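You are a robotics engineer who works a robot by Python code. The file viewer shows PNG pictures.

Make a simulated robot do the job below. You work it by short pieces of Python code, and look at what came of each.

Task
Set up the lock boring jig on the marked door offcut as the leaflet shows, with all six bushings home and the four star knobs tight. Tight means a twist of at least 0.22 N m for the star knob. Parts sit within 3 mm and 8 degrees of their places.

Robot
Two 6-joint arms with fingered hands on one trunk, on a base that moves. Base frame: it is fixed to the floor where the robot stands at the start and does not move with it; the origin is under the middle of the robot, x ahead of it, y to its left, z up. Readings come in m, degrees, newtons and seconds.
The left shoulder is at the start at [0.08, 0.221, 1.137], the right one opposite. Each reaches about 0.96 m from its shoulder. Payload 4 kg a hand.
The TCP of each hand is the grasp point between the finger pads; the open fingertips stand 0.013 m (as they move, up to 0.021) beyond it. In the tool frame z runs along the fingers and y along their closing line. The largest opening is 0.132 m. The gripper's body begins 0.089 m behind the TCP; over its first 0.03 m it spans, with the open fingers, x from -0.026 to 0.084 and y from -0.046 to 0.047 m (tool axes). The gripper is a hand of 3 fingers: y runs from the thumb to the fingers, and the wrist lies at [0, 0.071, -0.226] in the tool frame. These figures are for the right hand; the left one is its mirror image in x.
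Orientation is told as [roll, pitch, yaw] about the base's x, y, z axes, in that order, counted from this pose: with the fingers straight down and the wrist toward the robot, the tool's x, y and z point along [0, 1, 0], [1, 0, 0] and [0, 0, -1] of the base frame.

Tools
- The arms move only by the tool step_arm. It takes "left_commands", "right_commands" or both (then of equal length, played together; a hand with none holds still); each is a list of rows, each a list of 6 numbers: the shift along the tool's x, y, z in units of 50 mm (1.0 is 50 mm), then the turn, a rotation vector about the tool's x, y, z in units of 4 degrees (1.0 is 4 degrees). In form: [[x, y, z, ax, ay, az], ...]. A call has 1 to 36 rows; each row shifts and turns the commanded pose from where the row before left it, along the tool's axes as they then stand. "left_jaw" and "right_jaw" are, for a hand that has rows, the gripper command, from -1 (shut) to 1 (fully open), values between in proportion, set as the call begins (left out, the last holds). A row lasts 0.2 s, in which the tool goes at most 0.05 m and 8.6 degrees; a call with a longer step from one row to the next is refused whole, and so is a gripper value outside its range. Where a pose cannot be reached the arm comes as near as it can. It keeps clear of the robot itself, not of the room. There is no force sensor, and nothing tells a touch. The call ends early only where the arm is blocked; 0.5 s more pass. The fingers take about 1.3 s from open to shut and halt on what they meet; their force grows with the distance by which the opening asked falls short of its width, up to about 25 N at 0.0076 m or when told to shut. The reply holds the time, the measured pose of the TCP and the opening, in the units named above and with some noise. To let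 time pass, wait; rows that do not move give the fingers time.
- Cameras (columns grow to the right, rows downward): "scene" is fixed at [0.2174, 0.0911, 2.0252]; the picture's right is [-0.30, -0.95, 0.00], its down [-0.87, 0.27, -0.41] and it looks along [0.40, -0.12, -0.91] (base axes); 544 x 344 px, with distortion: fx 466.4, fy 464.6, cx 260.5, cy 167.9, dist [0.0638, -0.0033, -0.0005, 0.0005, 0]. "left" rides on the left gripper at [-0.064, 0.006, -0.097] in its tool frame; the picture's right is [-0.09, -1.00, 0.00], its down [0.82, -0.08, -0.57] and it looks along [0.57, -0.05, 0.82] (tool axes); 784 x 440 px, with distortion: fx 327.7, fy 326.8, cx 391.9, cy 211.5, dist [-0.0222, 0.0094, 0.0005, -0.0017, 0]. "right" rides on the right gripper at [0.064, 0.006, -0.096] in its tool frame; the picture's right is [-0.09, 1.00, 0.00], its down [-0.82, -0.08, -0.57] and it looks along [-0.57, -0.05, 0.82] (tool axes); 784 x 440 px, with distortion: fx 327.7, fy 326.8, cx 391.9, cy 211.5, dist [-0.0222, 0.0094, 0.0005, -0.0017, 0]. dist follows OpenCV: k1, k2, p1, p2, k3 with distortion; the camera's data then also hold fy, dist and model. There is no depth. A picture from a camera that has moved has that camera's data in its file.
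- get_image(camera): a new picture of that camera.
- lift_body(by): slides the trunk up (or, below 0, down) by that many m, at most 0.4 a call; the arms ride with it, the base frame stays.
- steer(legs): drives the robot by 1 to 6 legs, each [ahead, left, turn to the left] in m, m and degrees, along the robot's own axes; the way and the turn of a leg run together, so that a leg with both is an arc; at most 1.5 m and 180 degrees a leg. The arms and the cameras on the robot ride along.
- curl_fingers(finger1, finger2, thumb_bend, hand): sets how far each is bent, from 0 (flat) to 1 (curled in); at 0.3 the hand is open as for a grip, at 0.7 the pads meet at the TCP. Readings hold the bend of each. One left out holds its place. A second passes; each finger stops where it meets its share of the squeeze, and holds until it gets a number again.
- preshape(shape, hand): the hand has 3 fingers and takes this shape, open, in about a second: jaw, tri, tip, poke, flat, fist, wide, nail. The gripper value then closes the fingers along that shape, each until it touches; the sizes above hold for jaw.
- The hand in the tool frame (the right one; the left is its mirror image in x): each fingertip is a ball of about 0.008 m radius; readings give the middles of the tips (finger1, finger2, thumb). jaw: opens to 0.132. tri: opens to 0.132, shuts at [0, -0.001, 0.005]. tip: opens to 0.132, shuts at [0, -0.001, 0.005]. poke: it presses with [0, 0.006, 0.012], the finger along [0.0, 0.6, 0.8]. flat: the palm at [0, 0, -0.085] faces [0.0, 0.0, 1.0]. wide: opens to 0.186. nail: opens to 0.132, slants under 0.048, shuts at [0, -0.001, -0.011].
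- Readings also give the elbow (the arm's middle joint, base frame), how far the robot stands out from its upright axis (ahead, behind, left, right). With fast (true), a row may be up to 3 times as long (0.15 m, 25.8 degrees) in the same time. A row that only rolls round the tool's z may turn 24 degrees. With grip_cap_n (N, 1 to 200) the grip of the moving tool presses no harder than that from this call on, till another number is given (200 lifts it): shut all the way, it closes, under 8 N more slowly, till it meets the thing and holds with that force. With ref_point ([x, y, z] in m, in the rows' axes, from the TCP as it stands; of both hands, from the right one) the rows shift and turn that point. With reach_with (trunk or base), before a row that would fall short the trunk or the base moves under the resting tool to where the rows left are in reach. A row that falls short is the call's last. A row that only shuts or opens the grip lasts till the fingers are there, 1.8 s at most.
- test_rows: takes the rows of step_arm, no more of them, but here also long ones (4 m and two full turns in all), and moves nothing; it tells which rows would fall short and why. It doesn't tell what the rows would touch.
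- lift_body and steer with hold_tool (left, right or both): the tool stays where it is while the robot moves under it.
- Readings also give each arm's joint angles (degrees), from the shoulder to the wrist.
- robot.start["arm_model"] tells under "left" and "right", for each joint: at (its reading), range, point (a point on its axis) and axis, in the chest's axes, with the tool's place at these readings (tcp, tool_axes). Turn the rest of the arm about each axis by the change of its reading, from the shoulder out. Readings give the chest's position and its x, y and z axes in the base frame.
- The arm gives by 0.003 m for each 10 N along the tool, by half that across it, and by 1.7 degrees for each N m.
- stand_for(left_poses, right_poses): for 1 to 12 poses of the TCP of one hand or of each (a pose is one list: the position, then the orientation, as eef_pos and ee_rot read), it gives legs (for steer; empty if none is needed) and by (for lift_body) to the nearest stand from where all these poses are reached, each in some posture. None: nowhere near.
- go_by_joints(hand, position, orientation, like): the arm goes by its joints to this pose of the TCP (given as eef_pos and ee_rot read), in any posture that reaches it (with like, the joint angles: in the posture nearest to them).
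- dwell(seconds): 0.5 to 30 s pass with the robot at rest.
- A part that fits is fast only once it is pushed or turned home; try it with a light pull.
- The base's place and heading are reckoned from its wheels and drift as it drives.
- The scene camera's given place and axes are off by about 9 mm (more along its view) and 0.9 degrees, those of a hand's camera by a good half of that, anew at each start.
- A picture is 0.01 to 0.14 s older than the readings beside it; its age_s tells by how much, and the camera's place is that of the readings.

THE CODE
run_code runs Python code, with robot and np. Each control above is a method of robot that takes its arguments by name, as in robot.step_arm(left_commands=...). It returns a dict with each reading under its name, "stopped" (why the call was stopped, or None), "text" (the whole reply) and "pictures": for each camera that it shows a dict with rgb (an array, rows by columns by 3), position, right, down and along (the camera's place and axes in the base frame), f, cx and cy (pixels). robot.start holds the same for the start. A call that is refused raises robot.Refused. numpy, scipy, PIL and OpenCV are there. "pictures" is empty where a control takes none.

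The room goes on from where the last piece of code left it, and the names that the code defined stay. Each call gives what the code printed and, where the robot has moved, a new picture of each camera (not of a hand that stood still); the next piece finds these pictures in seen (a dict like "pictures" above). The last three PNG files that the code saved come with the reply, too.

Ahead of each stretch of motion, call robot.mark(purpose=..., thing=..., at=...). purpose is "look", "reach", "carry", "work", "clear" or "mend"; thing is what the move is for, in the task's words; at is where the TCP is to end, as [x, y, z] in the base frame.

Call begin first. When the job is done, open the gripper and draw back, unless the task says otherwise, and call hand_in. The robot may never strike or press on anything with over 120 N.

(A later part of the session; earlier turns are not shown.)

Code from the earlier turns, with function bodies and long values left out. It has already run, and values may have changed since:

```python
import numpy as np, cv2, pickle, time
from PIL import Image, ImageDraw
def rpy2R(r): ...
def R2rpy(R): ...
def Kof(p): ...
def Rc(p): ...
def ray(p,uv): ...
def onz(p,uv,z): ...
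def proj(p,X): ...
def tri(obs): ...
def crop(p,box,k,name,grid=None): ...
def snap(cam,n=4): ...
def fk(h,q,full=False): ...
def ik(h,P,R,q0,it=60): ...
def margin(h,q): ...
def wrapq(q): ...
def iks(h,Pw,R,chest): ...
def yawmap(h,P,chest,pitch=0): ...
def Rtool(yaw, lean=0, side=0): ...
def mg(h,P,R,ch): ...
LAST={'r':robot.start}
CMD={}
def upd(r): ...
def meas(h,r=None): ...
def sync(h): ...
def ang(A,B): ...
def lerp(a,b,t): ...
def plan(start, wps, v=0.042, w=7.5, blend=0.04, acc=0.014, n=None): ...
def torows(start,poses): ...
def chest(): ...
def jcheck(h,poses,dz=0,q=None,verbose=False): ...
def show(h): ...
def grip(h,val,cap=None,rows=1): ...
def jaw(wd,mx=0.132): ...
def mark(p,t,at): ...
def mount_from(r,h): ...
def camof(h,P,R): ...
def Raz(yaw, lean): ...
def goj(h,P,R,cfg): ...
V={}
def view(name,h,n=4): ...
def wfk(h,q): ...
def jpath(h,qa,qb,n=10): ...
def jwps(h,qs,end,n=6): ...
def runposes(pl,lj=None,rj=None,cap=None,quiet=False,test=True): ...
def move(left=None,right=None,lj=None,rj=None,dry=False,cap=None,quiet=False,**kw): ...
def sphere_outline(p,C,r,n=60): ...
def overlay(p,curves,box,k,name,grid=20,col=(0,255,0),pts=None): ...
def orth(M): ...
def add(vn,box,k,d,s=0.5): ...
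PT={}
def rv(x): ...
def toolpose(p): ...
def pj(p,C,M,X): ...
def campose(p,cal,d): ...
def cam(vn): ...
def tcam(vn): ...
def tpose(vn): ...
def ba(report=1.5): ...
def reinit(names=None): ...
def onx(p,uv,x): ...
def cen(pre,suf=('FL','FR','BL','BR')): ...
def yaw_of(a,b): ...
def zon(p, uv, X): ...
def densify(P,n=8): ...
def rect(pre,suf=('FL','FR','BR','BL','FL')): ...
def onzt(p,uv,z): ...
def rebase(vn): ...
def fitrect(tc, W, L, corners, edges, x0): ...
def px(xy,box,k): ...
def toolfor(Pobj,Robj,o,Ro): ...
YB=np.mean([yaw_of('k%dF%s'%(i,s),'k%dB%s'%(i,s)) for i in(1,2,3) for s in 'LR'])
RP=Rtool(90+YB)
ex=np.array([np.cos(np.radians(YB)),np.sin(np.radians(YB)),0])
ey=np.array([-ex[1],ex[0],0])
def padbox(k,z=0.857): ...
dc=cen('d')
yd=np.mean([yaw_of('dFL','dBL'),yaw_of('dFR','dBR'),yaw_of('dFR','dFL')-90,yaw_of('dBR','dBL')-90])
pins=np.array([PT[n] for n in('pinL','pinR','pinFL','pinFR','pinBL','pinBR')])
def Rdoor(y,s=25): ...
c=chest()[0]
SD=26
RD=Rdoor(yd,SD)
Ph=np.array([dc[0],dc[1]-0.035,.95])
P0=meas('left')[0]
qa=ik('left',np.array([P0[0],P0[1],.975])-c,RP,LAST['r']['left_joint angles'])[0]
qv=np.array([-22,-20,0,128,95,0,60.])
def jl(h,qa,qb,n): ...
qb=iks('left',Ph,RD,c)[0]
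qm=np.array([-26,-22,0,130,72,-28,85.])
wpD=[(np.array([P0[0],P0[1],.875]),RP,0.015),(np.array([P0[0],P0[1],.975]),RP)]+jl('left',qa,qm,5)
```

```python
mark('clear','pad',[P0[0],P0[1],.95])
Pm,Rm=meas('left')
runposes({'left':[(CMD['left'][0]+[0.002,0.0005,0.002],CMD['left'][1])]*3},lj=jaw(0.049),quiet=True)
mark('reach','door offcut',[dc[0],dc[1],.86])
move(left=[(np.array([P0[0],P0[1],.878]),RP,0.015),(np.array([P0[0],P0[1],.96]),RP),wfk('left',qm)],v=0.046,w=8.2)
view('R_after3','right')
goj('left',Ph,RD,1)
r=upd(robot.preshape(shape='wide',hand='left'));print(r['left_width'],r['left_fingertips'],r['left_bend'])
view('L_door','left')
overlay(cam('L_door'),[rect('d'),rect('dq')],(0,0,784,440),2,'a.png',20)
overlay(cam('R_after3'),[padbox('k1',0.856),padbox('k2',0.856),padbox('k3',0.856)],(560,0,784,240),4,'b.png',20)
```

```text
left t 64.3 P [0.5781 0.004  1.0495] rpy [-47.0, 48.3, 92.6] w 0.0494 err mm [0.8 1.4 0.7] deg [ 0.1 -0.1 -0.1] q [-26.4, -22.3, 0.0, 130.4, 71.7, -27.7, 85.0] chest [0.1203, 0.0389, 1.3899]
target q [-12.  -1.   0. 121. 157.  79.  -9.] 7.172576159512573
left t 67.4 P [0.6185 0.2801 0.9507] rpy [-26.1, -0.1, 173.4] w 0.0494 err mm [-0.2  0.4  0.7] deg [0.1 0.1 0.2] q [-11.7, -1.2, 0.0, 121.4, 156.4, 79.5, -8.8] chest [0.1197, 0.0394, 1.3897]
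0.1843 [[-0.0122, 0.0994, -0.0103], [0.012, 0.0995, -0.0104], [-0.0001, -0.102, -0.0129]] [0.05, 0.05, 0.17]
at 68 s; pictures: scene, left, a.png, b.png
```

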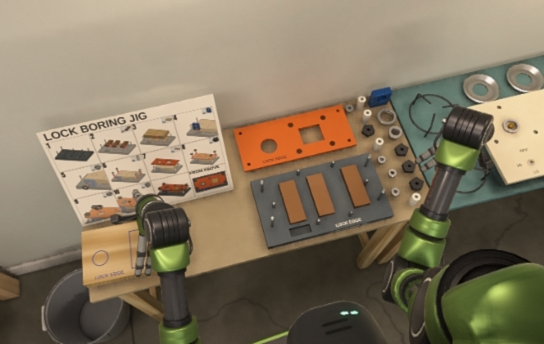

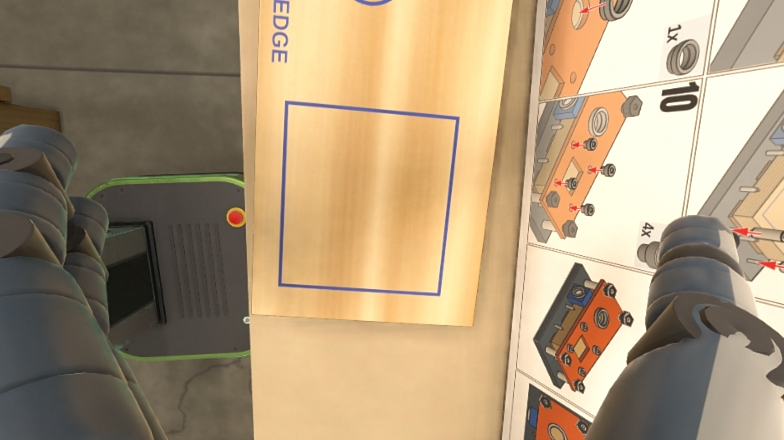

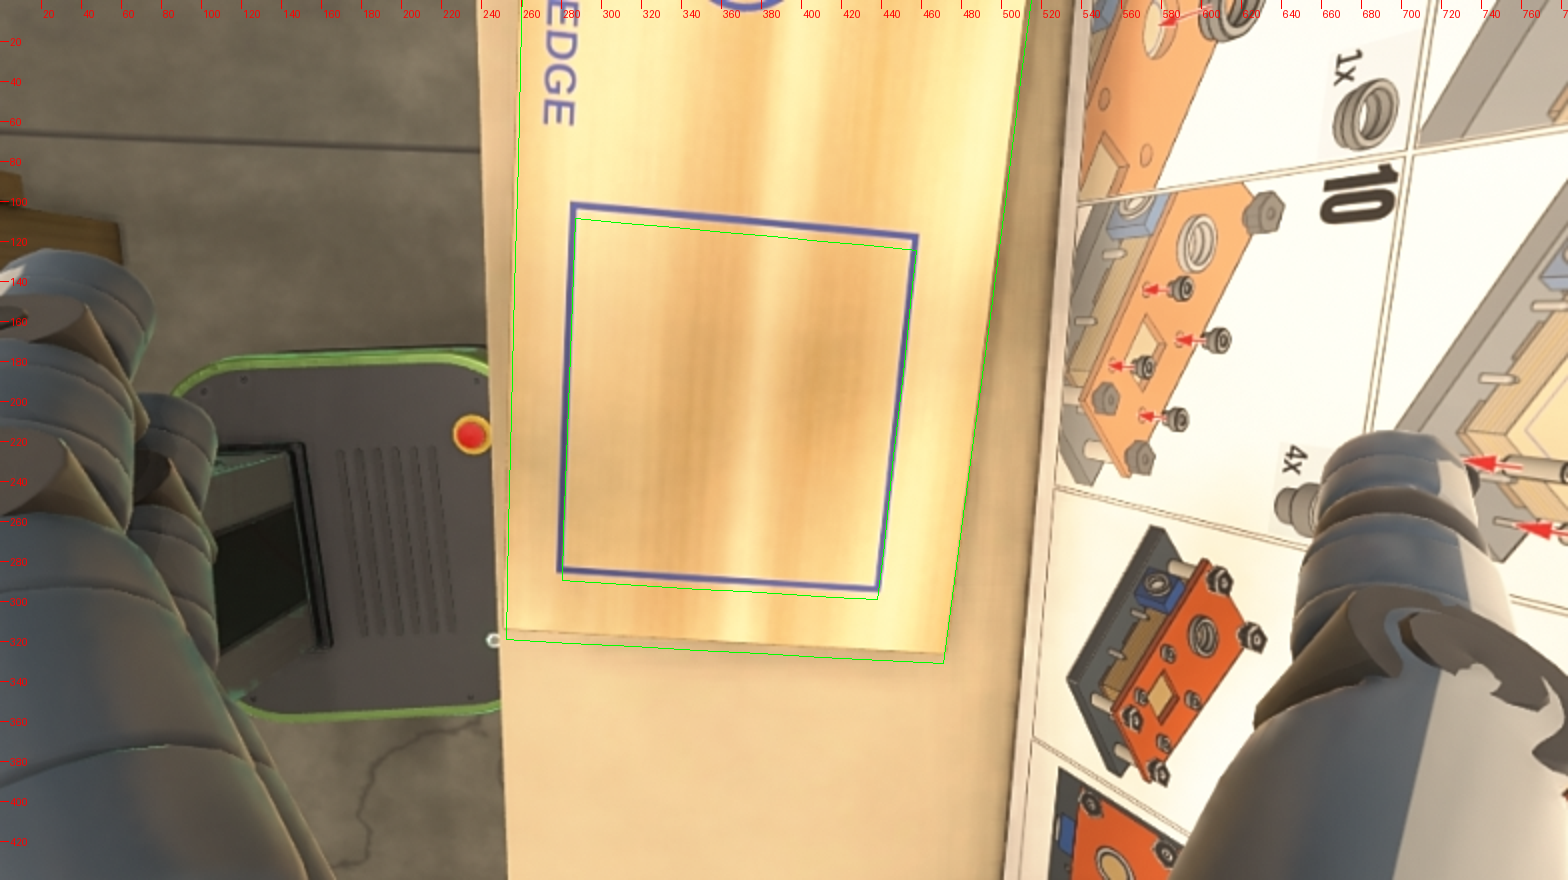

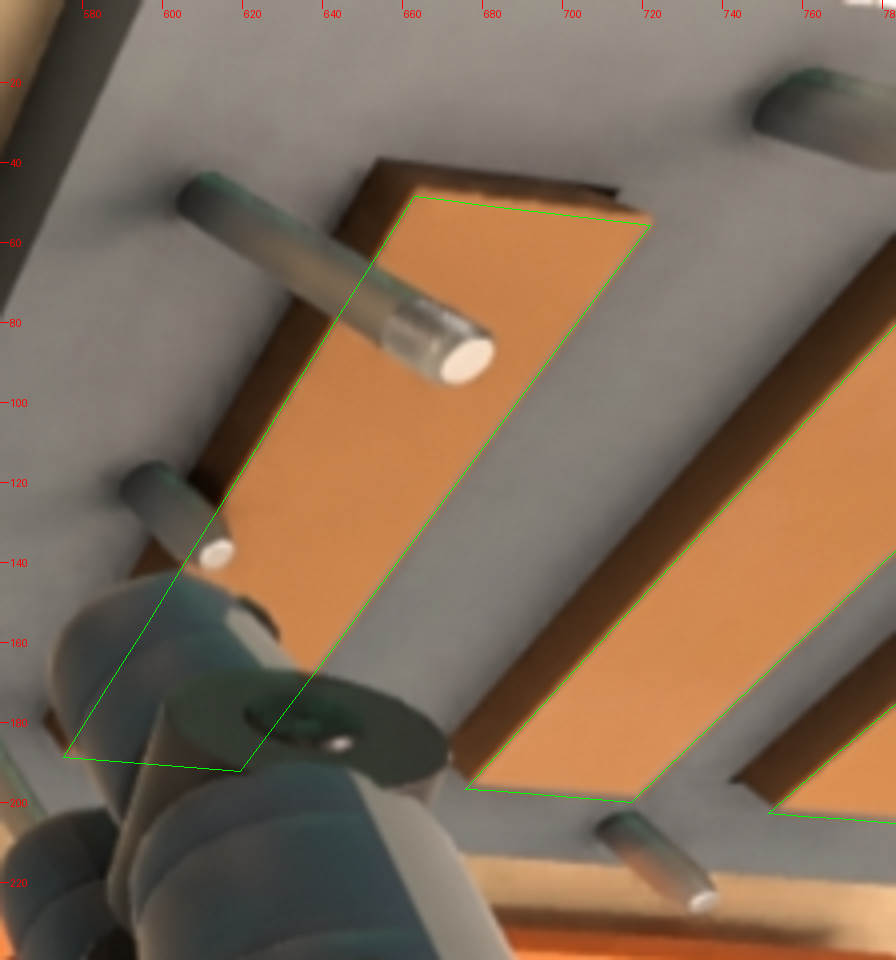

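```python
add('L_door',(0,0),2,dict(dqFL=(574,205),dqBL=(916,237),dqFR=(560,569),dqBR=(878,589),dFR=(504,628),dBR=(945,654)),0.5)
ba(1.2)
dc=cen('d');yd=np.mean([yaw_of('dqFL','dqBL'),yaw_of('dqFR','dqBR'),yaw_of('dFR','dFL')-90,yaw_of('dqFR','dqFL')-90,yaw_of('dqBR','dqBL')-90]);print(dc,yd,[np.linalg.norm(PT[a]-PT[b]).round(4) for a,b in(('dFL','dBL'),('dFR','dBR'),('dFL','dFR'),('dBL','dBR'))],PT['dFRb'])
dx=np.array([np.cos(np.radians(yd)),np.sin(np.radians(yd)),0]);dy=np.array([-dx[1],dx[0],0])
for n in sorted(PT):
    if n[0]=='d': print(n,((PT[n]-dc)@np.array([dx,dy]).T*1000).round(1))
print('leaflet foot',onz(cam('L_door'),px([(1060,10),(1020,500),(1002,870)],(0,0),2),.824))
```

```text
cost 82.4 n 500
left [ 4.9 -0.9  0.9] [ 0.25 -0.69 -0.11] sd [0.5 0.4 0.6] [0.08 0.12 0.08]
right [3.8 4.5 4.4] [-0.04 -0.26  0.14] sd [0.5 0.5 0.5] [0.09 0.11 0.09]
scene [-8.  -2.1 21.5] [ 0.6  -0.38 -0.56] sd [4.1 3.8 2.4] [0.17 0.19 0.08]
  L_door [ 0.  -1.8 -0.1] [-0.07  0.01 -0.02]
  L_k1 [-0.2  0.2 -0.4] [ 0.06 -0.03  0.02]
  L_k1in [ 0.3 -0.4  0. ] [-0.02 -0.    0.  ]
  L_k2 [ 0.3 -0.2 -0.5] [ 0.06 -0.05 -0.03]
  L_k3 [ 0.1 -0.3 -0.2] [-0.03  0.01  0.02]
  L_p1 [0.1 0.5 0.1] [ 0.05 -0.02  0.  ]
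  L_p2 [-0.   0.2  0.2] [ 0.    0.01 -0.03]
  L_p3 [-0.1 -0.  -0.1] [-0.02 -0.01  0.02]
  L_pads [-0.6  0.   0.7] [-0.15 -0.01 -0.02]
  L_up3 [ 0.3 -0.1 -0.1] [ 0.02 -0.02  0.06]
  R_base [-0.2  0.6 -0.3] [-0.05 -0.03  0.  ]
  R_k3 [-0.3  0.4  0.1] [0.08 0.04 0.05]
  R_parts [ 0.2 -0.2  0.1] [-0.06 -0.06 -0.09]
  S [ 0. -0.  0.] [-0.  0. -0.]
  leaf [0.1 0.6 0.6] [0.09 0.05 0.02]
{'base': 0.845, 'bench': 0.8219, 'pad': 0.84, 'pin': 0.8728, 'stud': 0.9133, 'orange': 0.8426, 'door': 0.8677, 'bu': 0.8396, 'sp': 0.8677, 'kn': 0.8424, 'bl': 0.885}
  res L_up3 k1FR [-2.4 -0.5]
  res L_up3 k2FL [-1.4  0.6]
  res L_up3 k2FR [ 1.6 -0.2]
  tip left [-0.6 -1.9]  tip left [-0.8 -0.7]  tip left [0.6 0.7]  tip right [-0.8 -4.6]  tip right [-2.7  0.3]  tip right [-1.4  0.9]
[0.6182 0.3161 0.8677] -6.654631151575964 [np.float64(0.1407), np.float64(0.1389), np.float64(0.2501), np.float64(0.2498)] [0.5345 0.2002 0.834 ]
dBL [ 70.6 124.7]
dBR [  69.2 -125. ]
dBRb [  71.2 -124.1]
dFL [-70.1 125.2]
dFR [ -69.7 -124.9]
dFRb [ -69.7 -124.9]
dqBL [45.1  3.6]
dqBR [  45.1 -104.5]
dqFL [-53.1   3.6]
dqFR [ -53.3 -104.4]
leaflet foot [[0.7251 0.3956 0.824 ]
 [0.7141 0.2214 0.824 ]
 [0.7109 0.0605 0.824 ]]
at 68 s; pictures: none, as the robot has not moved
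```

```python
rebase('L_door')
RD=Rdoor(yd,SD)
g=dc+0.006*dy;g[2]=0.855
move(left=[(g-RD[:,2]*0.045,RD),(g,RD,0.015)],lj=jaw(0.162,0.186))
print(LAST['r']['left_fingertips'])
grip('left',-1,cap=200);show('left');view('L_gd','left')
```

```text
left t 70.0 P [0.6192 0.3224 0.8561] rpy [-26.2, 0.0, 173.0] w 0.1604 err mm [0.3 0.3 1.1] deg [ 0.2 -0.  -0.3] q [-4.4, -6.1, 0.0, 110.0, 159.6, 61.8, -9.5] chest [0.1196, 0.0396, 1.3897]
[[-0.0118, 0.0891, -0.0038], [0.0117, 0.0892, -0.0041], [-0.0004, -0.09, -0.0046]]
grip left 0.147 [0.25, 0.23, 0.31] [[-0.0115, 0.0789, 0.0021], [0.0119, 0.0812, 0.0013], [-0.0003, -0.0812, 0.0006]]
left t 71.2 P [0.6197 0.3227 0.8566] rpy [-26.1, 0.1, 172.8] w 0.147 err mm [0.8 0.6 1.6] deg [ 0.1 -0.1 -0.5] q [-4.3, -6.1, 0.0, 110.1, 159.7, 61.6, -9.6] chest [0.1193, 0.0394, 1.3898]
at 71 s; pictures: scene, left
```

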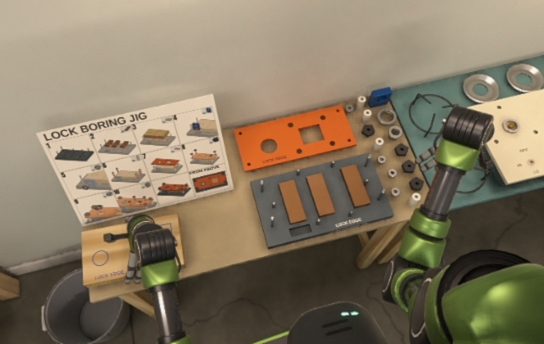

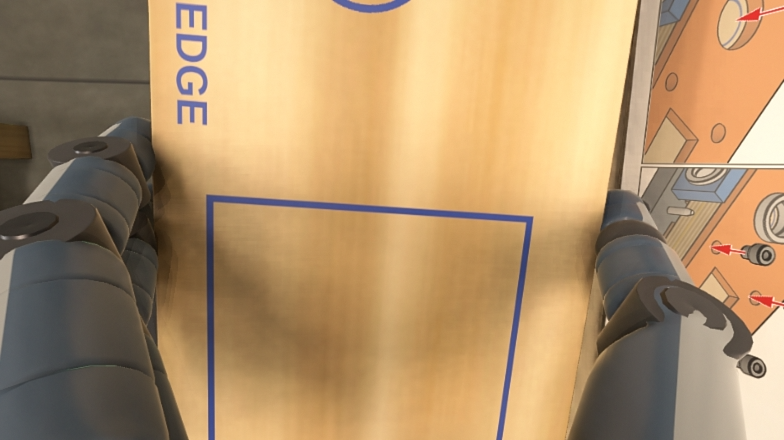

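```python
tgt=cen('k2');mark('carry','door offcut',[tgt[0],tgt[1],.88])
P0=CMD['left'][0]
move(left=[(P0+[0,0,.022],RD,0.005)])
view('L_gd2','left');print(LAST['r']['left_fingertips'])
im=np.concatenate([V['L_gd']['rgb'],V['L_gd2']['rgb']],0);Image.fromarray(im).resize((1176,1320)).save('a.png')
```

```text
left t 72.8 P [0.6169 0.3247 0.8796] rpy [-26.3, 0.3, 172.9] w 0.1292 err mm [-2.   2.6  2.6] deg [ 0.3 -0.3 -0.4] q [-4.5, -5.9, 0.0, 113.7, 160.1, 65.0, -10.8] chest [0.1183, 0.0384, 1.3908]
[[-0.0115, 0.0618, 0.0079], [0.0124, 0.0742, 0.0049], [-0.0004, -0.0676, 0.0071]]
at 73 s; pictures: scene, left, a.png
```

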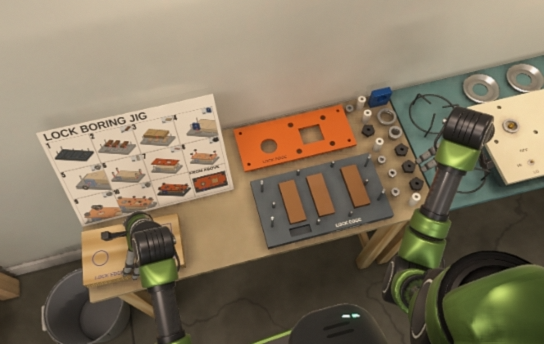

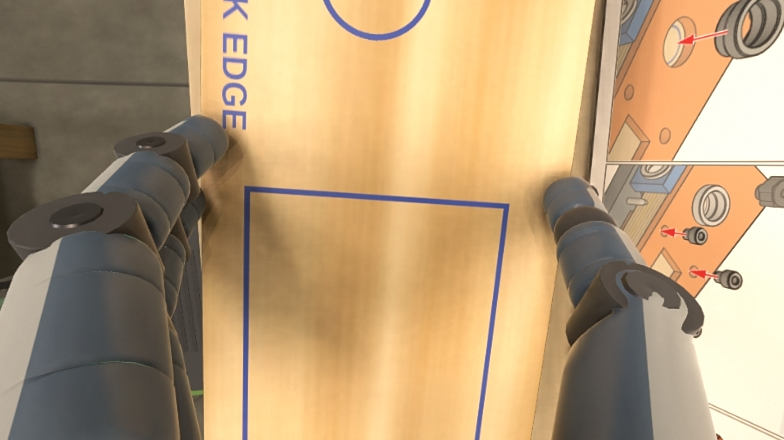

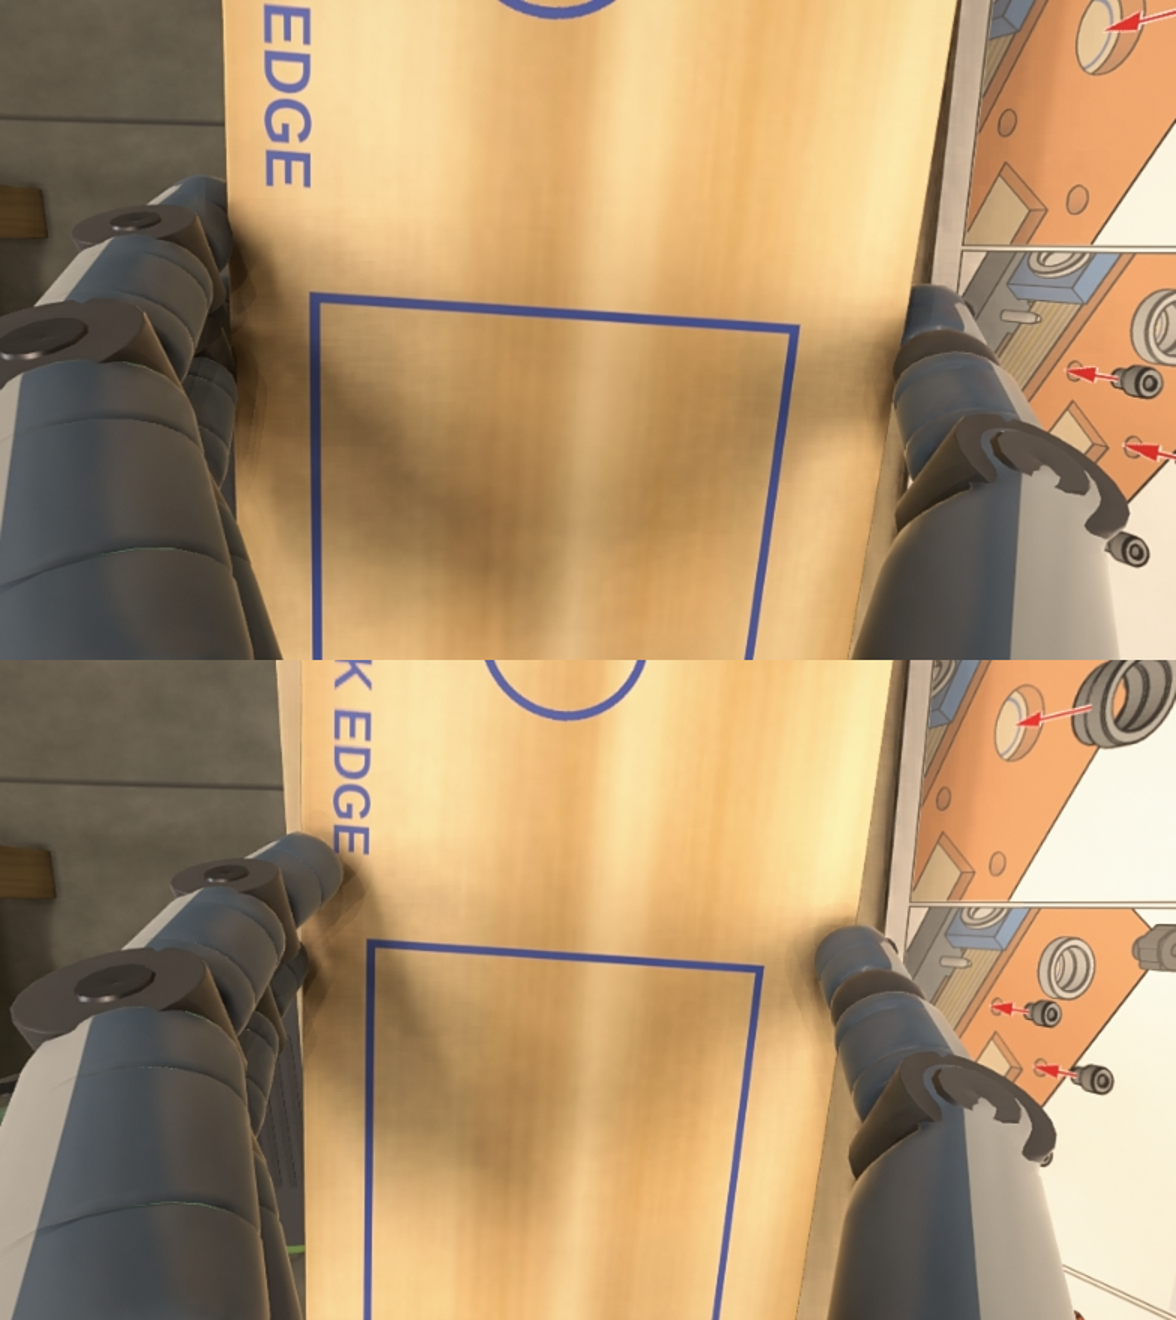

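```python
mark('mend','door offcut',CMD['left'][0])
grip('left',jaw(0.16,0.186))
view('L_gd3','left')
overlay(cam('L_gd3'),[rect('d'),rect('dq')],(0,0,784,440),2,'a.png',20)
def Rz(a): return rv([0,0,np.radians(a)])
def holdposes(C,y,ryaw=42,rtilt=10,llean=0,yL=0.041,yT=-0.041):
    # C: middle of the line through the ball centres, y: door yaw
    Z=Rz(y);RL=Z@Rtool(90,llean);RR=Z@Rtool(90+ryaw)@rv([np.radians(-rtilt),0,0])
    bl=np.array(C)+Z@[0,0.133,0];br=np.array(C)+Z@[0,-0.133,0]
    return (bl-RL@[0,yL,.005],RL),(br-RR@[0,yT,.004],RR)
print(holdposes([0,0,0],0)[1][1][:,1])
for up in (1.44,1.49,1.54):
    ch=np.array([0.12,0.039,up]);print('--',up)
    for nm,C,y in (('pick',[dc[0],dc[1],.858],yd),('pickup',[dc[0],dc[1],.955],yd),('placeup',[tgt[0],tgt[1],.955],YB),('place',[tgt[0],tgt[1],.88],YB)):
        l,r_=holdposes(C,y); print(nm,'L',*mg('left',*l,ch),'R',*mg('right',*r_,ch))
```

```text
grip left 0.1608 [0.17, 0.18, 0.31] [[-0.012, 0.0877, -0.0035], [0.0123, 0.0876, -0.0031], [0.0002, -0.0897, -0.0048]]
[-0.659   0.7319  0.1736]
-- 1.44
pick L [0, 0] [[26, 17, 78, -144, 115, -113], [26, 17, 78, 36, -115, 67]] R [13, 16] [[-49, 29, 62, 151, 98, 101], [-49, 29, 62, -29, -98, -79]]
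pickup L [-12, -12] [[26, 19, 92, -138, 127, -102], [26, 19, 92, 42, -127, 78]] R [3, 3] [[-49, 30, 77, 149, 112, 93], [-49, 30, 77, -31, -112, -87]]
placeup L [17, 28] [[-35, 22, 87, -146, 86, -54], [-35, 22, 87, 34, -86, 126]] R [1, 20] [[14, 3, 116, 162, 94, 32], [14, 3, 116, -18, -94, -148]]
place L [18, 38] [[-35, 21, 76, -145, 76, -61], [-35, 21, 76, 35, -76, 119]] R [1, 27] [[14, -1, 107, 162, 82, 36], [14, -1, 107, -18, -82, -144]]
-- 1.49
pick L [7, 7] [[26, 18, 69, -146, 108, -118], [26, 18, 69, 34, -108, 62]] R [12, 25] [[-49, 31, 51, 151, 90, 106], [-49, 31, 51, -29, -90, -74]]
pickup L [-6, -6] [[26, 18, 85, -141, 121, -108], [26, 18, 85, 39, -121, 72]] R [9, 9] [[-49, 29, 70, 150, 105, 97], [-49, 29, 70, -30, -105, -83]]
placeup L [18, 35] [[-35, 21, 80, -146, 80, -58], [-35, 21, 80, 34, -80, 122]] R [1, 26] [[14, 0, 110, 162, 86, 35], [14, 0, 110, -18, -86, -145]]
place L [20, 45] [[-35, 22, 67, -144, 69, -66], [-35, 22, 67, 36, -69, 114]] R [2, 30] [[14, -1, 100, 162, 74, 38], [14, -1, 100, -18, -74, -142]]
-- 1.54
pick L [15, 15] [[26, 20, 56, -147, 100, -124], [26, 20, 56, 33, -100, 56]] R [13, 30] [[-49, 37, 32, 150, 78, 112], [-49, 37, 32, -30, -78, -68]]
pickup L [0, 0] [[26, 17, 78, -144, 115, -113], [26, 17, 78, 36, -115, 67]] R [13, 17] [[-49, 29, 62, 151, 98, 102], [-49, 29, 62, -29, -98, -78]]
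placeup L [19, 41] [[-35, 21, 72, -145, 73, -63], [-35, 21, 72, 35, -73, 117]] R [2, 29] [[14, -1, 103, 162, 78, 37], [14, -1, 103, -18, -78, -143]]
place L [22, 53] [[-35, 24, 55, -141, 62, -72], [-35, 24, 55, 39, -62, 108]] R [3, 33] [[14, -1, 91, 161, 66, 41], [14, -1, 91, -19, -66, -139]]
at 74 s; pictures: scene, left, a.png
```

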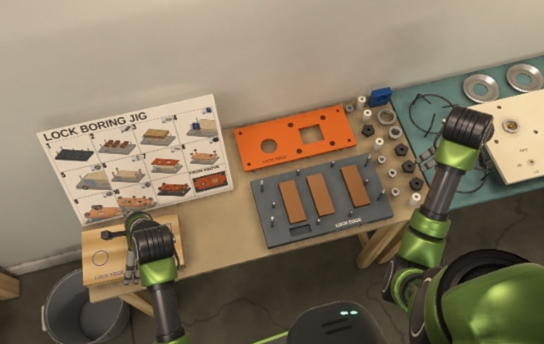

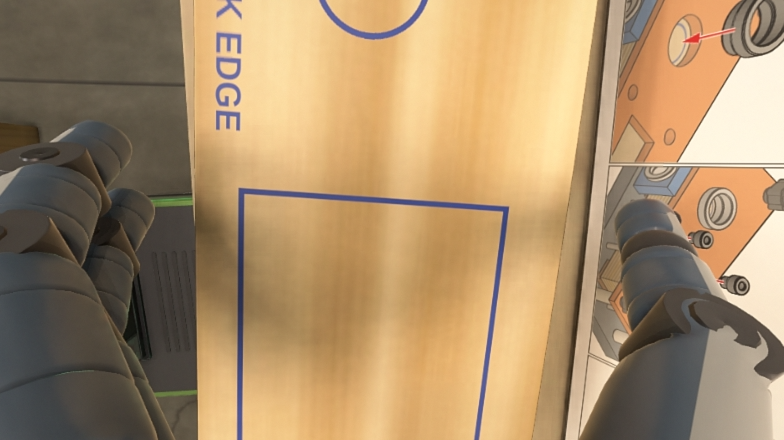

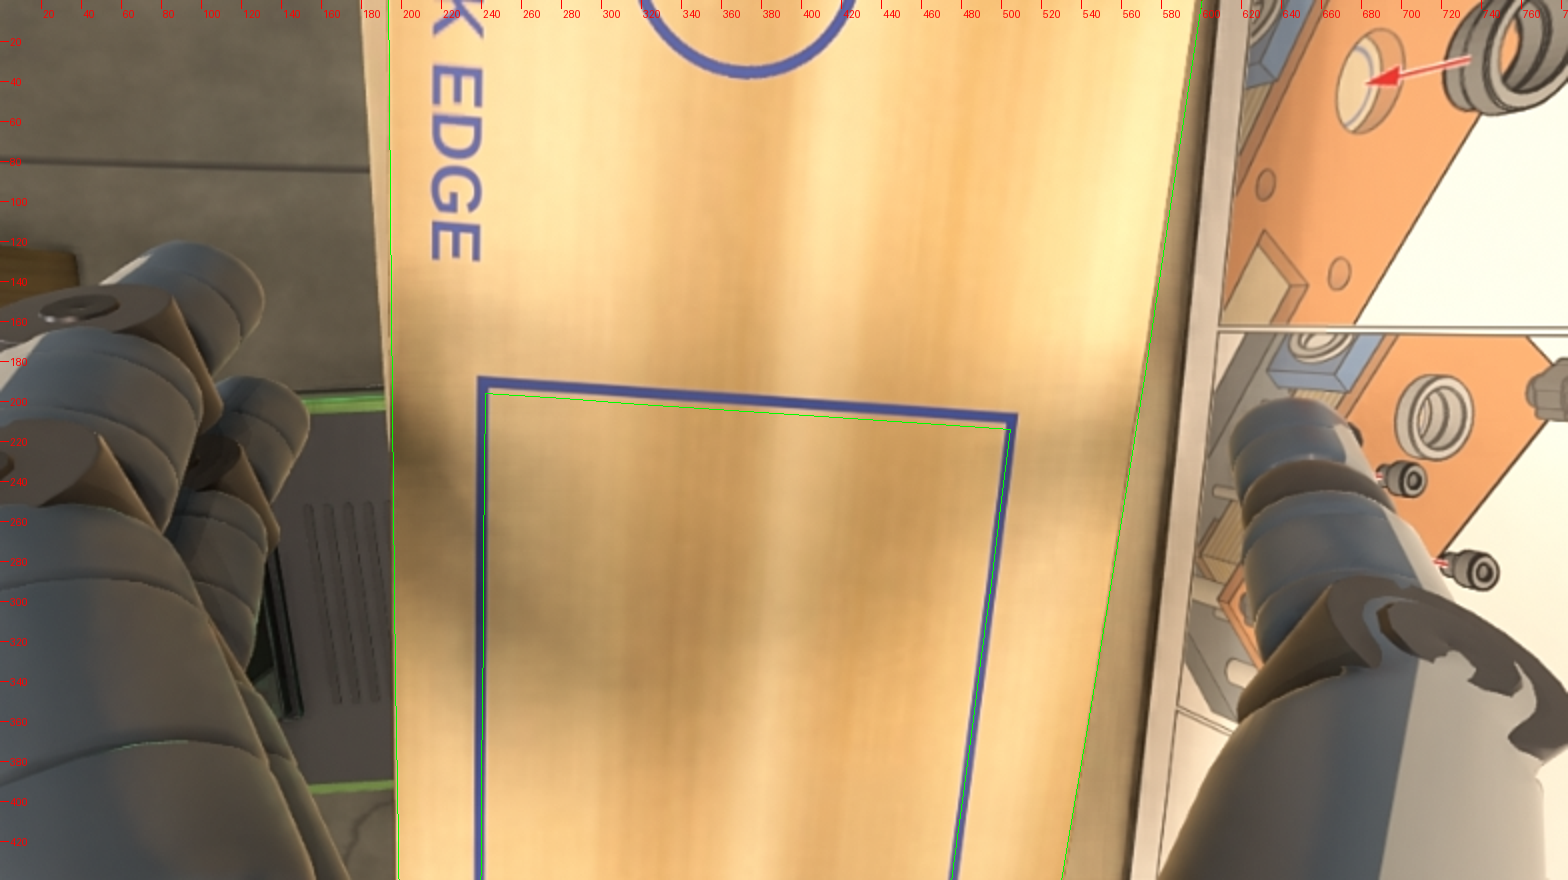

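```python
def lift(dz,**kw):
    c0=chest()[0];r=upd(robot.lift_body(by=dz,**kw));d=chest()[0]-c0
    for h in('left','right'):
        if kw.get('hold_tool') not in(h,'both'): CMD[h]=(CMD[h][0]+[0,0,d[2]],CMD[h][1])
        show(h)
    return r
lift(0.15)
c=chest()[0]
RY=35
l,r_=holdposes([dc[0],dc[1],.858],yd,RY)
hl=(l[0]+dy*0.012+[0,0,.05],l[1]);hr=(r_[0]-dy*0.012+[0,0,.05],r_[1])
ql=iks('left',*hl,c);print([q.round() for q in ql]);print(mg('right',*hr,c))
jpath('left',LAST['r']['left_joint angles'],ql[1])
for nm,C,y in (('pick',[dc[0],dc[1],.858],yd),('mid',[dc[0],dc[1]-.15,.955],yd),('placeup',[tgt[0],tgt[1],.955],YB),('place',[tgt[0],tgt[1],.88],YB)):
        a,b=holdposes(C,y,RY); print(nm,'L',*mg('left',*a,c),'R',*mg('right',*b,c))
```

```text
left t 76.6 P [0.6185 0.3241 1.025 ] rpy [-26.0, -0.2, 173.0] w 0.1608 err mm [-0.4  2.  -0.2] deg [ 0.   0.2 -0.3] q [-4.4, -5.6, 0.0, 113.4, 160.2, 65.4, -10.9] chest [0.1202, 0.0386, 1.5383]
right t 76.6 P [ 0.5679 -0.5001  1.1475] rpy [-7.9, -0.2, 97.7] w 0.1319 err mm [-2.1 -0.1 -0.7] deg [ 0.2  0.1 -0.3] q [37.5, 13.9, 0.0, 115.9, 157.9, 94.7, 38.7] chest [0.1202, 0.0386, 1.5383]
[array([  28.,   19.,    0.,   67., -146.,  108., -120.]), array([  28.,   19.,    0.,   67.,   34., -108.,   60.])]
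([11, 21], [[-48, 31, 52, 152, 93, 111], [-48, 31, 52, -28, -93, -69]])
0.0 [ -4.  -6. 113. 160.  65. -11.] [0.617 0.323 1.028] [ 0.06  0.44 -0.9 ] dev 0.0 maxx 0.7 minz 1.019
0.1 [ -1.  -3. 109. 148.  48.  -4.] [0.682 0.373 1.062] [ 0.27  0.57 -0.78] dev 0.088 maxx 0.765 minz 1.032
0.2 [  2.  -1. 104. 135.  31.   3.] [0.737 0.408 1.107] [ 0.46  0.66 -0.59] dev 0.167 maxx 0.813 minz 1.061
0.3 [  5.   2. 100. 122.  13.  10.] [0.783 0.42  1.149] [ 0.63  0.67 -0.39] dev 0.226 maxx 0.85 minz 1.096
0.4 [  8.   4.  95. 110.  -4.  18.] [0.82  0.409 1.173] [ 0.78  0.58 -0.23] dev 0.264 maxx 0.878 minz 1.123
0.5 [ 12.   7.  90.  97. -21.  25.] [0.847 0.385 1.168] [ 0.89  0.42 -0.18] dev 0.276 maxx 0.894 minz 1.127
0.6 [ 15.   9.  86.  84. -39.  32.] [0.857 0.359 1.131] [ 0.94  0.23 -0.26] dev 0.264 maxx 0.892 minz 1.102
0.7 [ 18.  12.  81.  72. -56.  39.] [0.843 0.346 1.069] [ 0.89  0.06 -0.45] dev 0.231 maxx 0.866 minz 1.05
0.8 [ 21.  14.  76.  59. -74.  46.] [0.799 0.352 0.998] [ 0.71 -0.03 -0.7 ] dev 0.178 maxx 0.809 minz 0.985
0.9 [ 24.  17.  72.  47. -91.  53.] [0.725 0.379 0.939] [ 0.4  -0.04 -0.91] dev 0.1 maxx 0.765 minz 0.929
1.0 [  28.   19.   67.   34. -108.   60.] [0.629 0.42  0.912] [-0.  0. -1.] dev 0.0 maxx 0.713 minz 0.902
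pick L [14, 14] [[27, 20, 57, -147, 100, -124], [27, 20, 57, 33, -100, 56]] R [12, 24] [[-49, 40, 26, 152, 79, 119], [-49, 40, 26, -28, -79, -61]]
mid L [8, 8] [[9, 10, 88, -140, 106, -97], [9, 10, 88, 40, -106, 83]] R [12, 12] [[-37, 13, 86, 150, 102, 93], [-37, 13, 86, -30, -102, -87]]
placeup L [19, 41] [[-35, 21, 72, -145, 73, -63], [-35, 21, 72, 35, -73, 117]] R [5, 33] [[13, 0, 103, 159, 81, 45], [13, 0, 103, -21, -81, -135]]
place L [22, 52] [[-35, 23, 56, -141, 62, -72], [-35, 23, 56, 39, -62, 108]] R [6, 41] [[13, 0, 90, 158, 69, 49], [13, 0, 90, -22, -69, -131]]
at 77 s; pictures: scene, right, left
```

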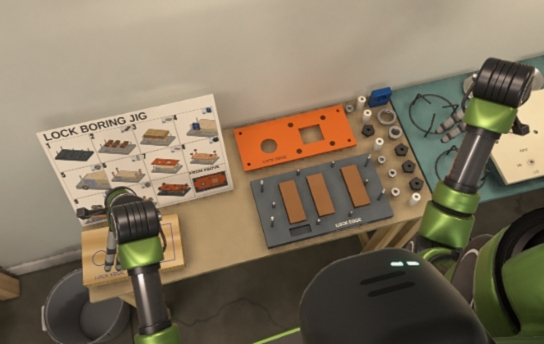

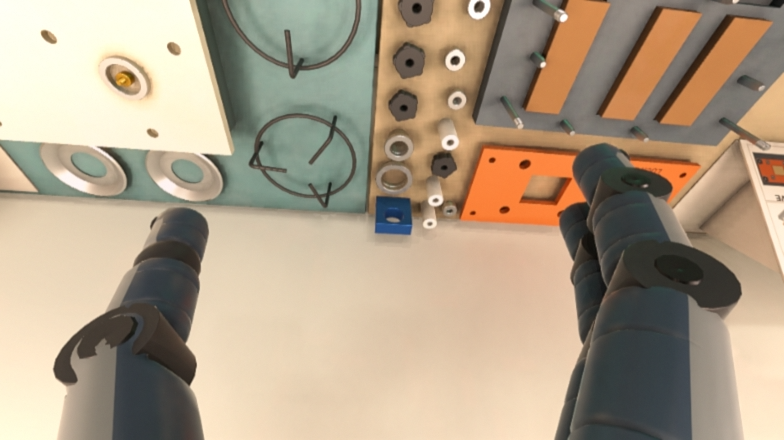

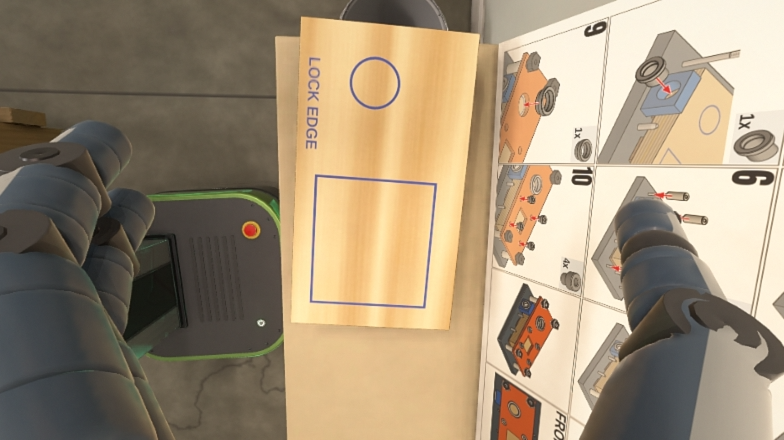

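```python
view('R_high','right');view('L_high','left')
q0=np.array(LAST['r']['left_joint angles'])
qA=np.array([6,-26,0,118,128,22,8.]);qB=np.array([24,-10,0,98,62,-62,45.])
jpath('left',q0,qA,3);jpath('left',qA,qB,6);jpath('left',qB,ql[1],3)
move(left=[wfk('left',qA)],dry=True)
```

```text
0.0 [ -4.  -6. 113. 160.  65. -11.] [0.617 0.323 1.028] [ 0.06  0.44 -0.9 ] dev 0.0 maxx 0.7 minz 1.019
0.3 [ -1. -12. 115. 149.  51.  -5.] [0.605 0.374 1.03 ] [ 0.18  0.55 -0.82] dev 0.016 maxx 0.689 minz 1.008
0.7 [  3. -19. 116. 139.  36.   2.] [0.588 0.408 1.041] [ 0.3   0.64 -0.71] dev 0.015 maxx 0.669 minz 1.008
1.0 [  6. -26. 118. 128.  22.   8.] [0.568 0.421 1.054] [ 0.42  0.68 -0.59] dev 0.0 maxx 0.646 minz 1.015
0.0 [  6. -26. 118. 128.  22.   8.] [0.568 0.421 1.054] [ 0.42  0.68 -0.59] dev 0.0 maxx 0.646 minz 1.015
0.2 [  9. -23. 115. 117.   8.  14.] [0.612 0.42  1.082] [ 0.59  0.67 -0.45] dev 0.05 maxx 0.684 minz 1.038
0.3 [ 12. -21. 111. 106.  -6.  20.] [0.649 0.407 1.097] [ 0.72  0.6  -0.35] dev 0.083 maxx 0.713 minz 1.053
0.5 [ 15. -18. 108.  95. -20.  26.] [0.676 0.385 1.093] [ 0.82  0.48 -0.31] dev 0.097 maxx 0.732 minz 1.055
0.7 [ 18. -15. 105.  84. -34.  33.] [0.691 0.363 1.068] [ 0.87  0.34 -0.35] dev 0.087 maxx 0.738 minz 1.039
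0.8 [ 21. -13. 101.  73. -48.  39.] [0.691 0.348 1.027] [ 0.85  0.21 -0.47] dev 0.053 maxx 0.728 minz 1.005
1.0 [ 24. -10.  98.  62. -62.  45.] [0.671 0.346 0.975] [ 0.76  0.12 -0.64] dev 0.0 maxx 0.698 minz 0.961
0.0 [ 24. -10.  98.  62. -62.  45.] [0.671 0.346 0.975] [ 0.76  0.12 -0.64] dev 0.0 maxx 0.698 minz 0.961
0.3 [ 25.  -0.  88.  53. -77.  50.] [0.675 0.354 0.93 ] [ 0.58  0.03 -0.82] dev 0.034 maxx 0.691 minz 0.919
0.7 [ 26.   9.  78.  43. -93.  55.] [0.659 0.38  0.906] [ 0.32 -0.01 -0.95] dev 0.035 maxx 0.71 minz 0.896
1.0 [  28.   19.   67.   34. -108.   60.] [0.629 0.42  0.912] [-0.  0. -1.] dev 0.0 maxx 0.713 minz 0.902
left rows 7 margin,step,q (np.float64(5.1), np.float64(9.9), array([  6., -26.,   0., 118., 128.,  22.,   8.]))
every row is in reach
left fingertips at the last pose, as now bent (base frame): [[0.487, 0.447, 1.031], [0.49, 0.431, 1.014], [0.646, 0.4, 1.094]]
at 77 s; pictures: scene
```

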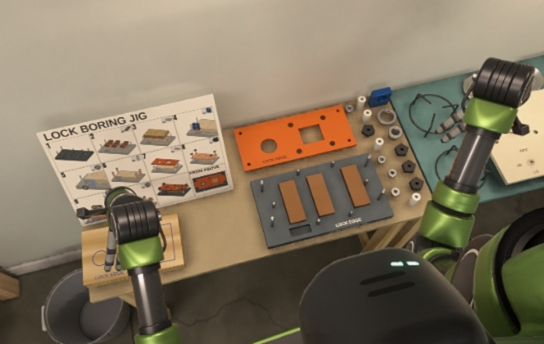

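```python
mark('mend','door offcut',hl[0])
move(left=[wfk('left',qA)],lj=jaw(0.07,0.186),quiet=True)
PB,RB=wfk('left',qB)
goj('left',PB,RB,2)
r=upd(robot.curl_fingers(finger1=0.5,finger2=0.5,thumb_bend=0.05,hand='left'));print(r['left_fingertips'],r['left_bend'],r['left_shape'])
r=upd(robot.curl_fingers(finger1=0.05,finger2=0.05,thumb_bend=0.5,hand='right'));print(r['right_fingertips'],r['right_bend'],r['right_shape'])
```

```text
target q [ 24. -10.   0.  98.  62. -62.  45.] 49.00345094539314
left t 81.3 P [0.6699 0.3467 0.9774] rpy [-49.9, 5.6, 104.0] w 0.0697 err mm [-0.4 -0.6  0.6] deg [ 0.  -0.2  0.1] q [24.3, -10.4, 0.0, 98.9, 62.0, -62.4, 44.9] chest [0.1201, 0.0404, 1.5395]
[[-0.0118, 0.0413, 0.0041], [0.0126, 0.0404, 0.0048], [0.0004, -0.0958, -0.0067]] [0.5, 0.5, 0.08] fingers
[[0.012, 0.0995, -0.0101], [-0.0122, 0.0989, -0.0099], [0.0002, -0.0417, 0.0043]] [0.06, 0.06, 0.5] fingers
at 84 s; pictures: scene, right, left
```

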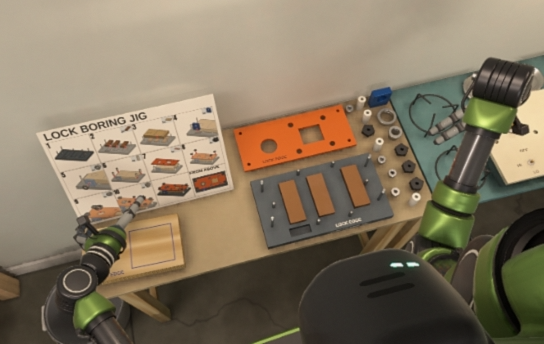

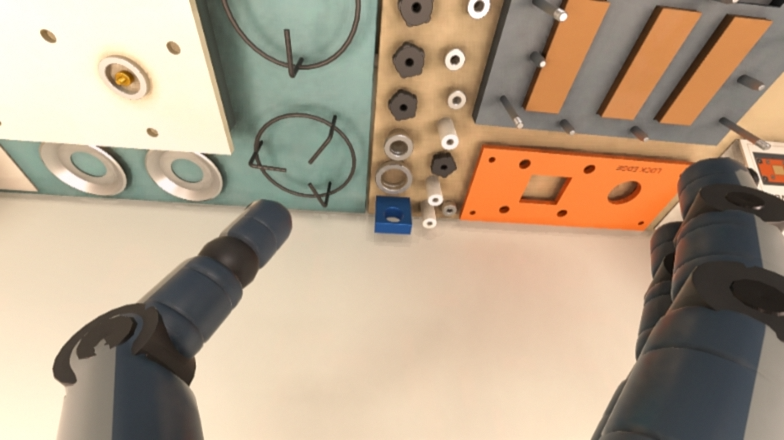

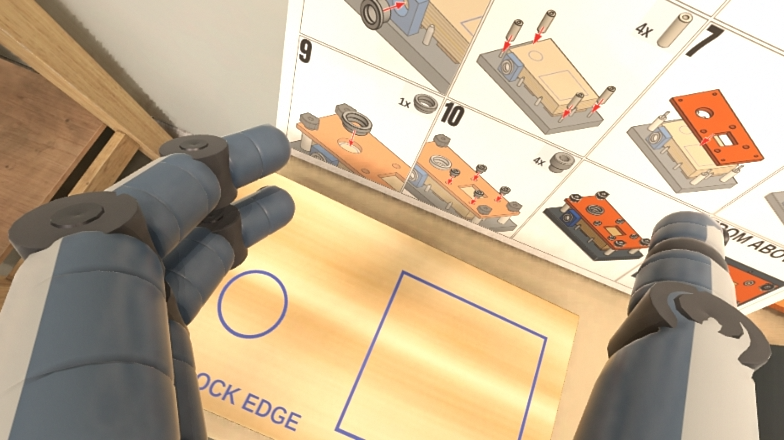

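```python
view('L_mid','left')
def holdposes(C,y,ryaw=35,rtilt=8,ltilt=6,sqL=0,sqR=0):
    Z=Rz(y);RL=Z@Rtool(90)@rv([np.radians(ltilt),0,0]);RR=Z@Rtool(90+ryaw)@rv([np.radians(-rtilt),0,0])
    bl=np.array(C)+Z@[0,0.133-sqL,0];br=np.array(C)+Z@[0,-0.133+sqR,0]
    return (bl-RL@[0,.041,.0045],RL),(br-RR@[0,-.0417,.0043],RR)
hl,hr=holdposes([dc[0],dc[1],.893],yd,sqL=-0.01,sqR=-0.01)
print(mg('left',*hl,c),mg('right',*hr,c))
midR=(np.array([.57,-.05,1.04]),lerp(CMD['right'],hr,.6)[1])
move(left=[(lerp(CMD['left'],hl,.6)[0]+[0,0,.01],lerp(CMD['left'],hl,.7)[1]),hl],right=[midR,(hr[0]+[0,-.03,.04],hr[1]),hr],blend=0.08)
view('L_dh','left');view('R_dh','right')
overlay(cam('L_dh'),[rect('d'),rect('dq')],(0,0,784,440),2,'a.png',20)
overlay(cam('R_dh'),[rect('d'),rect('dq')],(0,0,784,440),2,'b.png',20)
print(LAST['r']['left_fingertips'],LAST['r']['right_fingertips'])
```

```text
([6, 6], [[30, 22, 59, -142, 109, -123], [30, 22, 59, 38, -109, 57]]) ([13, 24], [[-49, 33, 45, 150, 90, 114], [-49, 33, 45, -30, -90, -66]])
left t 89.6 P [0.6302 0.4185 0.9012] rpy [0.2, 6.2, 83.3] w 0.127 err mm [ 0.1  0.4 -0.6] deg [-0.2  0.2 -0.1] q [29.6, 21.6, 0.0, 60.7, 38.0, -109.2, 57.9] chest [0.121, 0.0421, 1.5382]
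right t 89.6 P [0.5814 0.2126 0.9041] rpy [0.1, -8.0, 118.1] w 0.127 err mm [-0.9  2.7  1. ] deg [-0.   0.1 -0.2] q [-49.6, 31.8, 0.0, 47.5, 150.4, 91.8, 113.7] chest [0.121, 0.0421, 1.5382]
[[-0.0118, 0.0413, 0.0041], [0.0126, 0.0404, 0.0048], [-0.0005, -0.0998, -0.0108]] [[0.012, 0.0995, -0.0101], [-0.0122, 0.0989, -0.0099], [0.0002, -0.0417, 0.0043]]
at 90 s; pictures: scene, right, left, a.png, b.png
```

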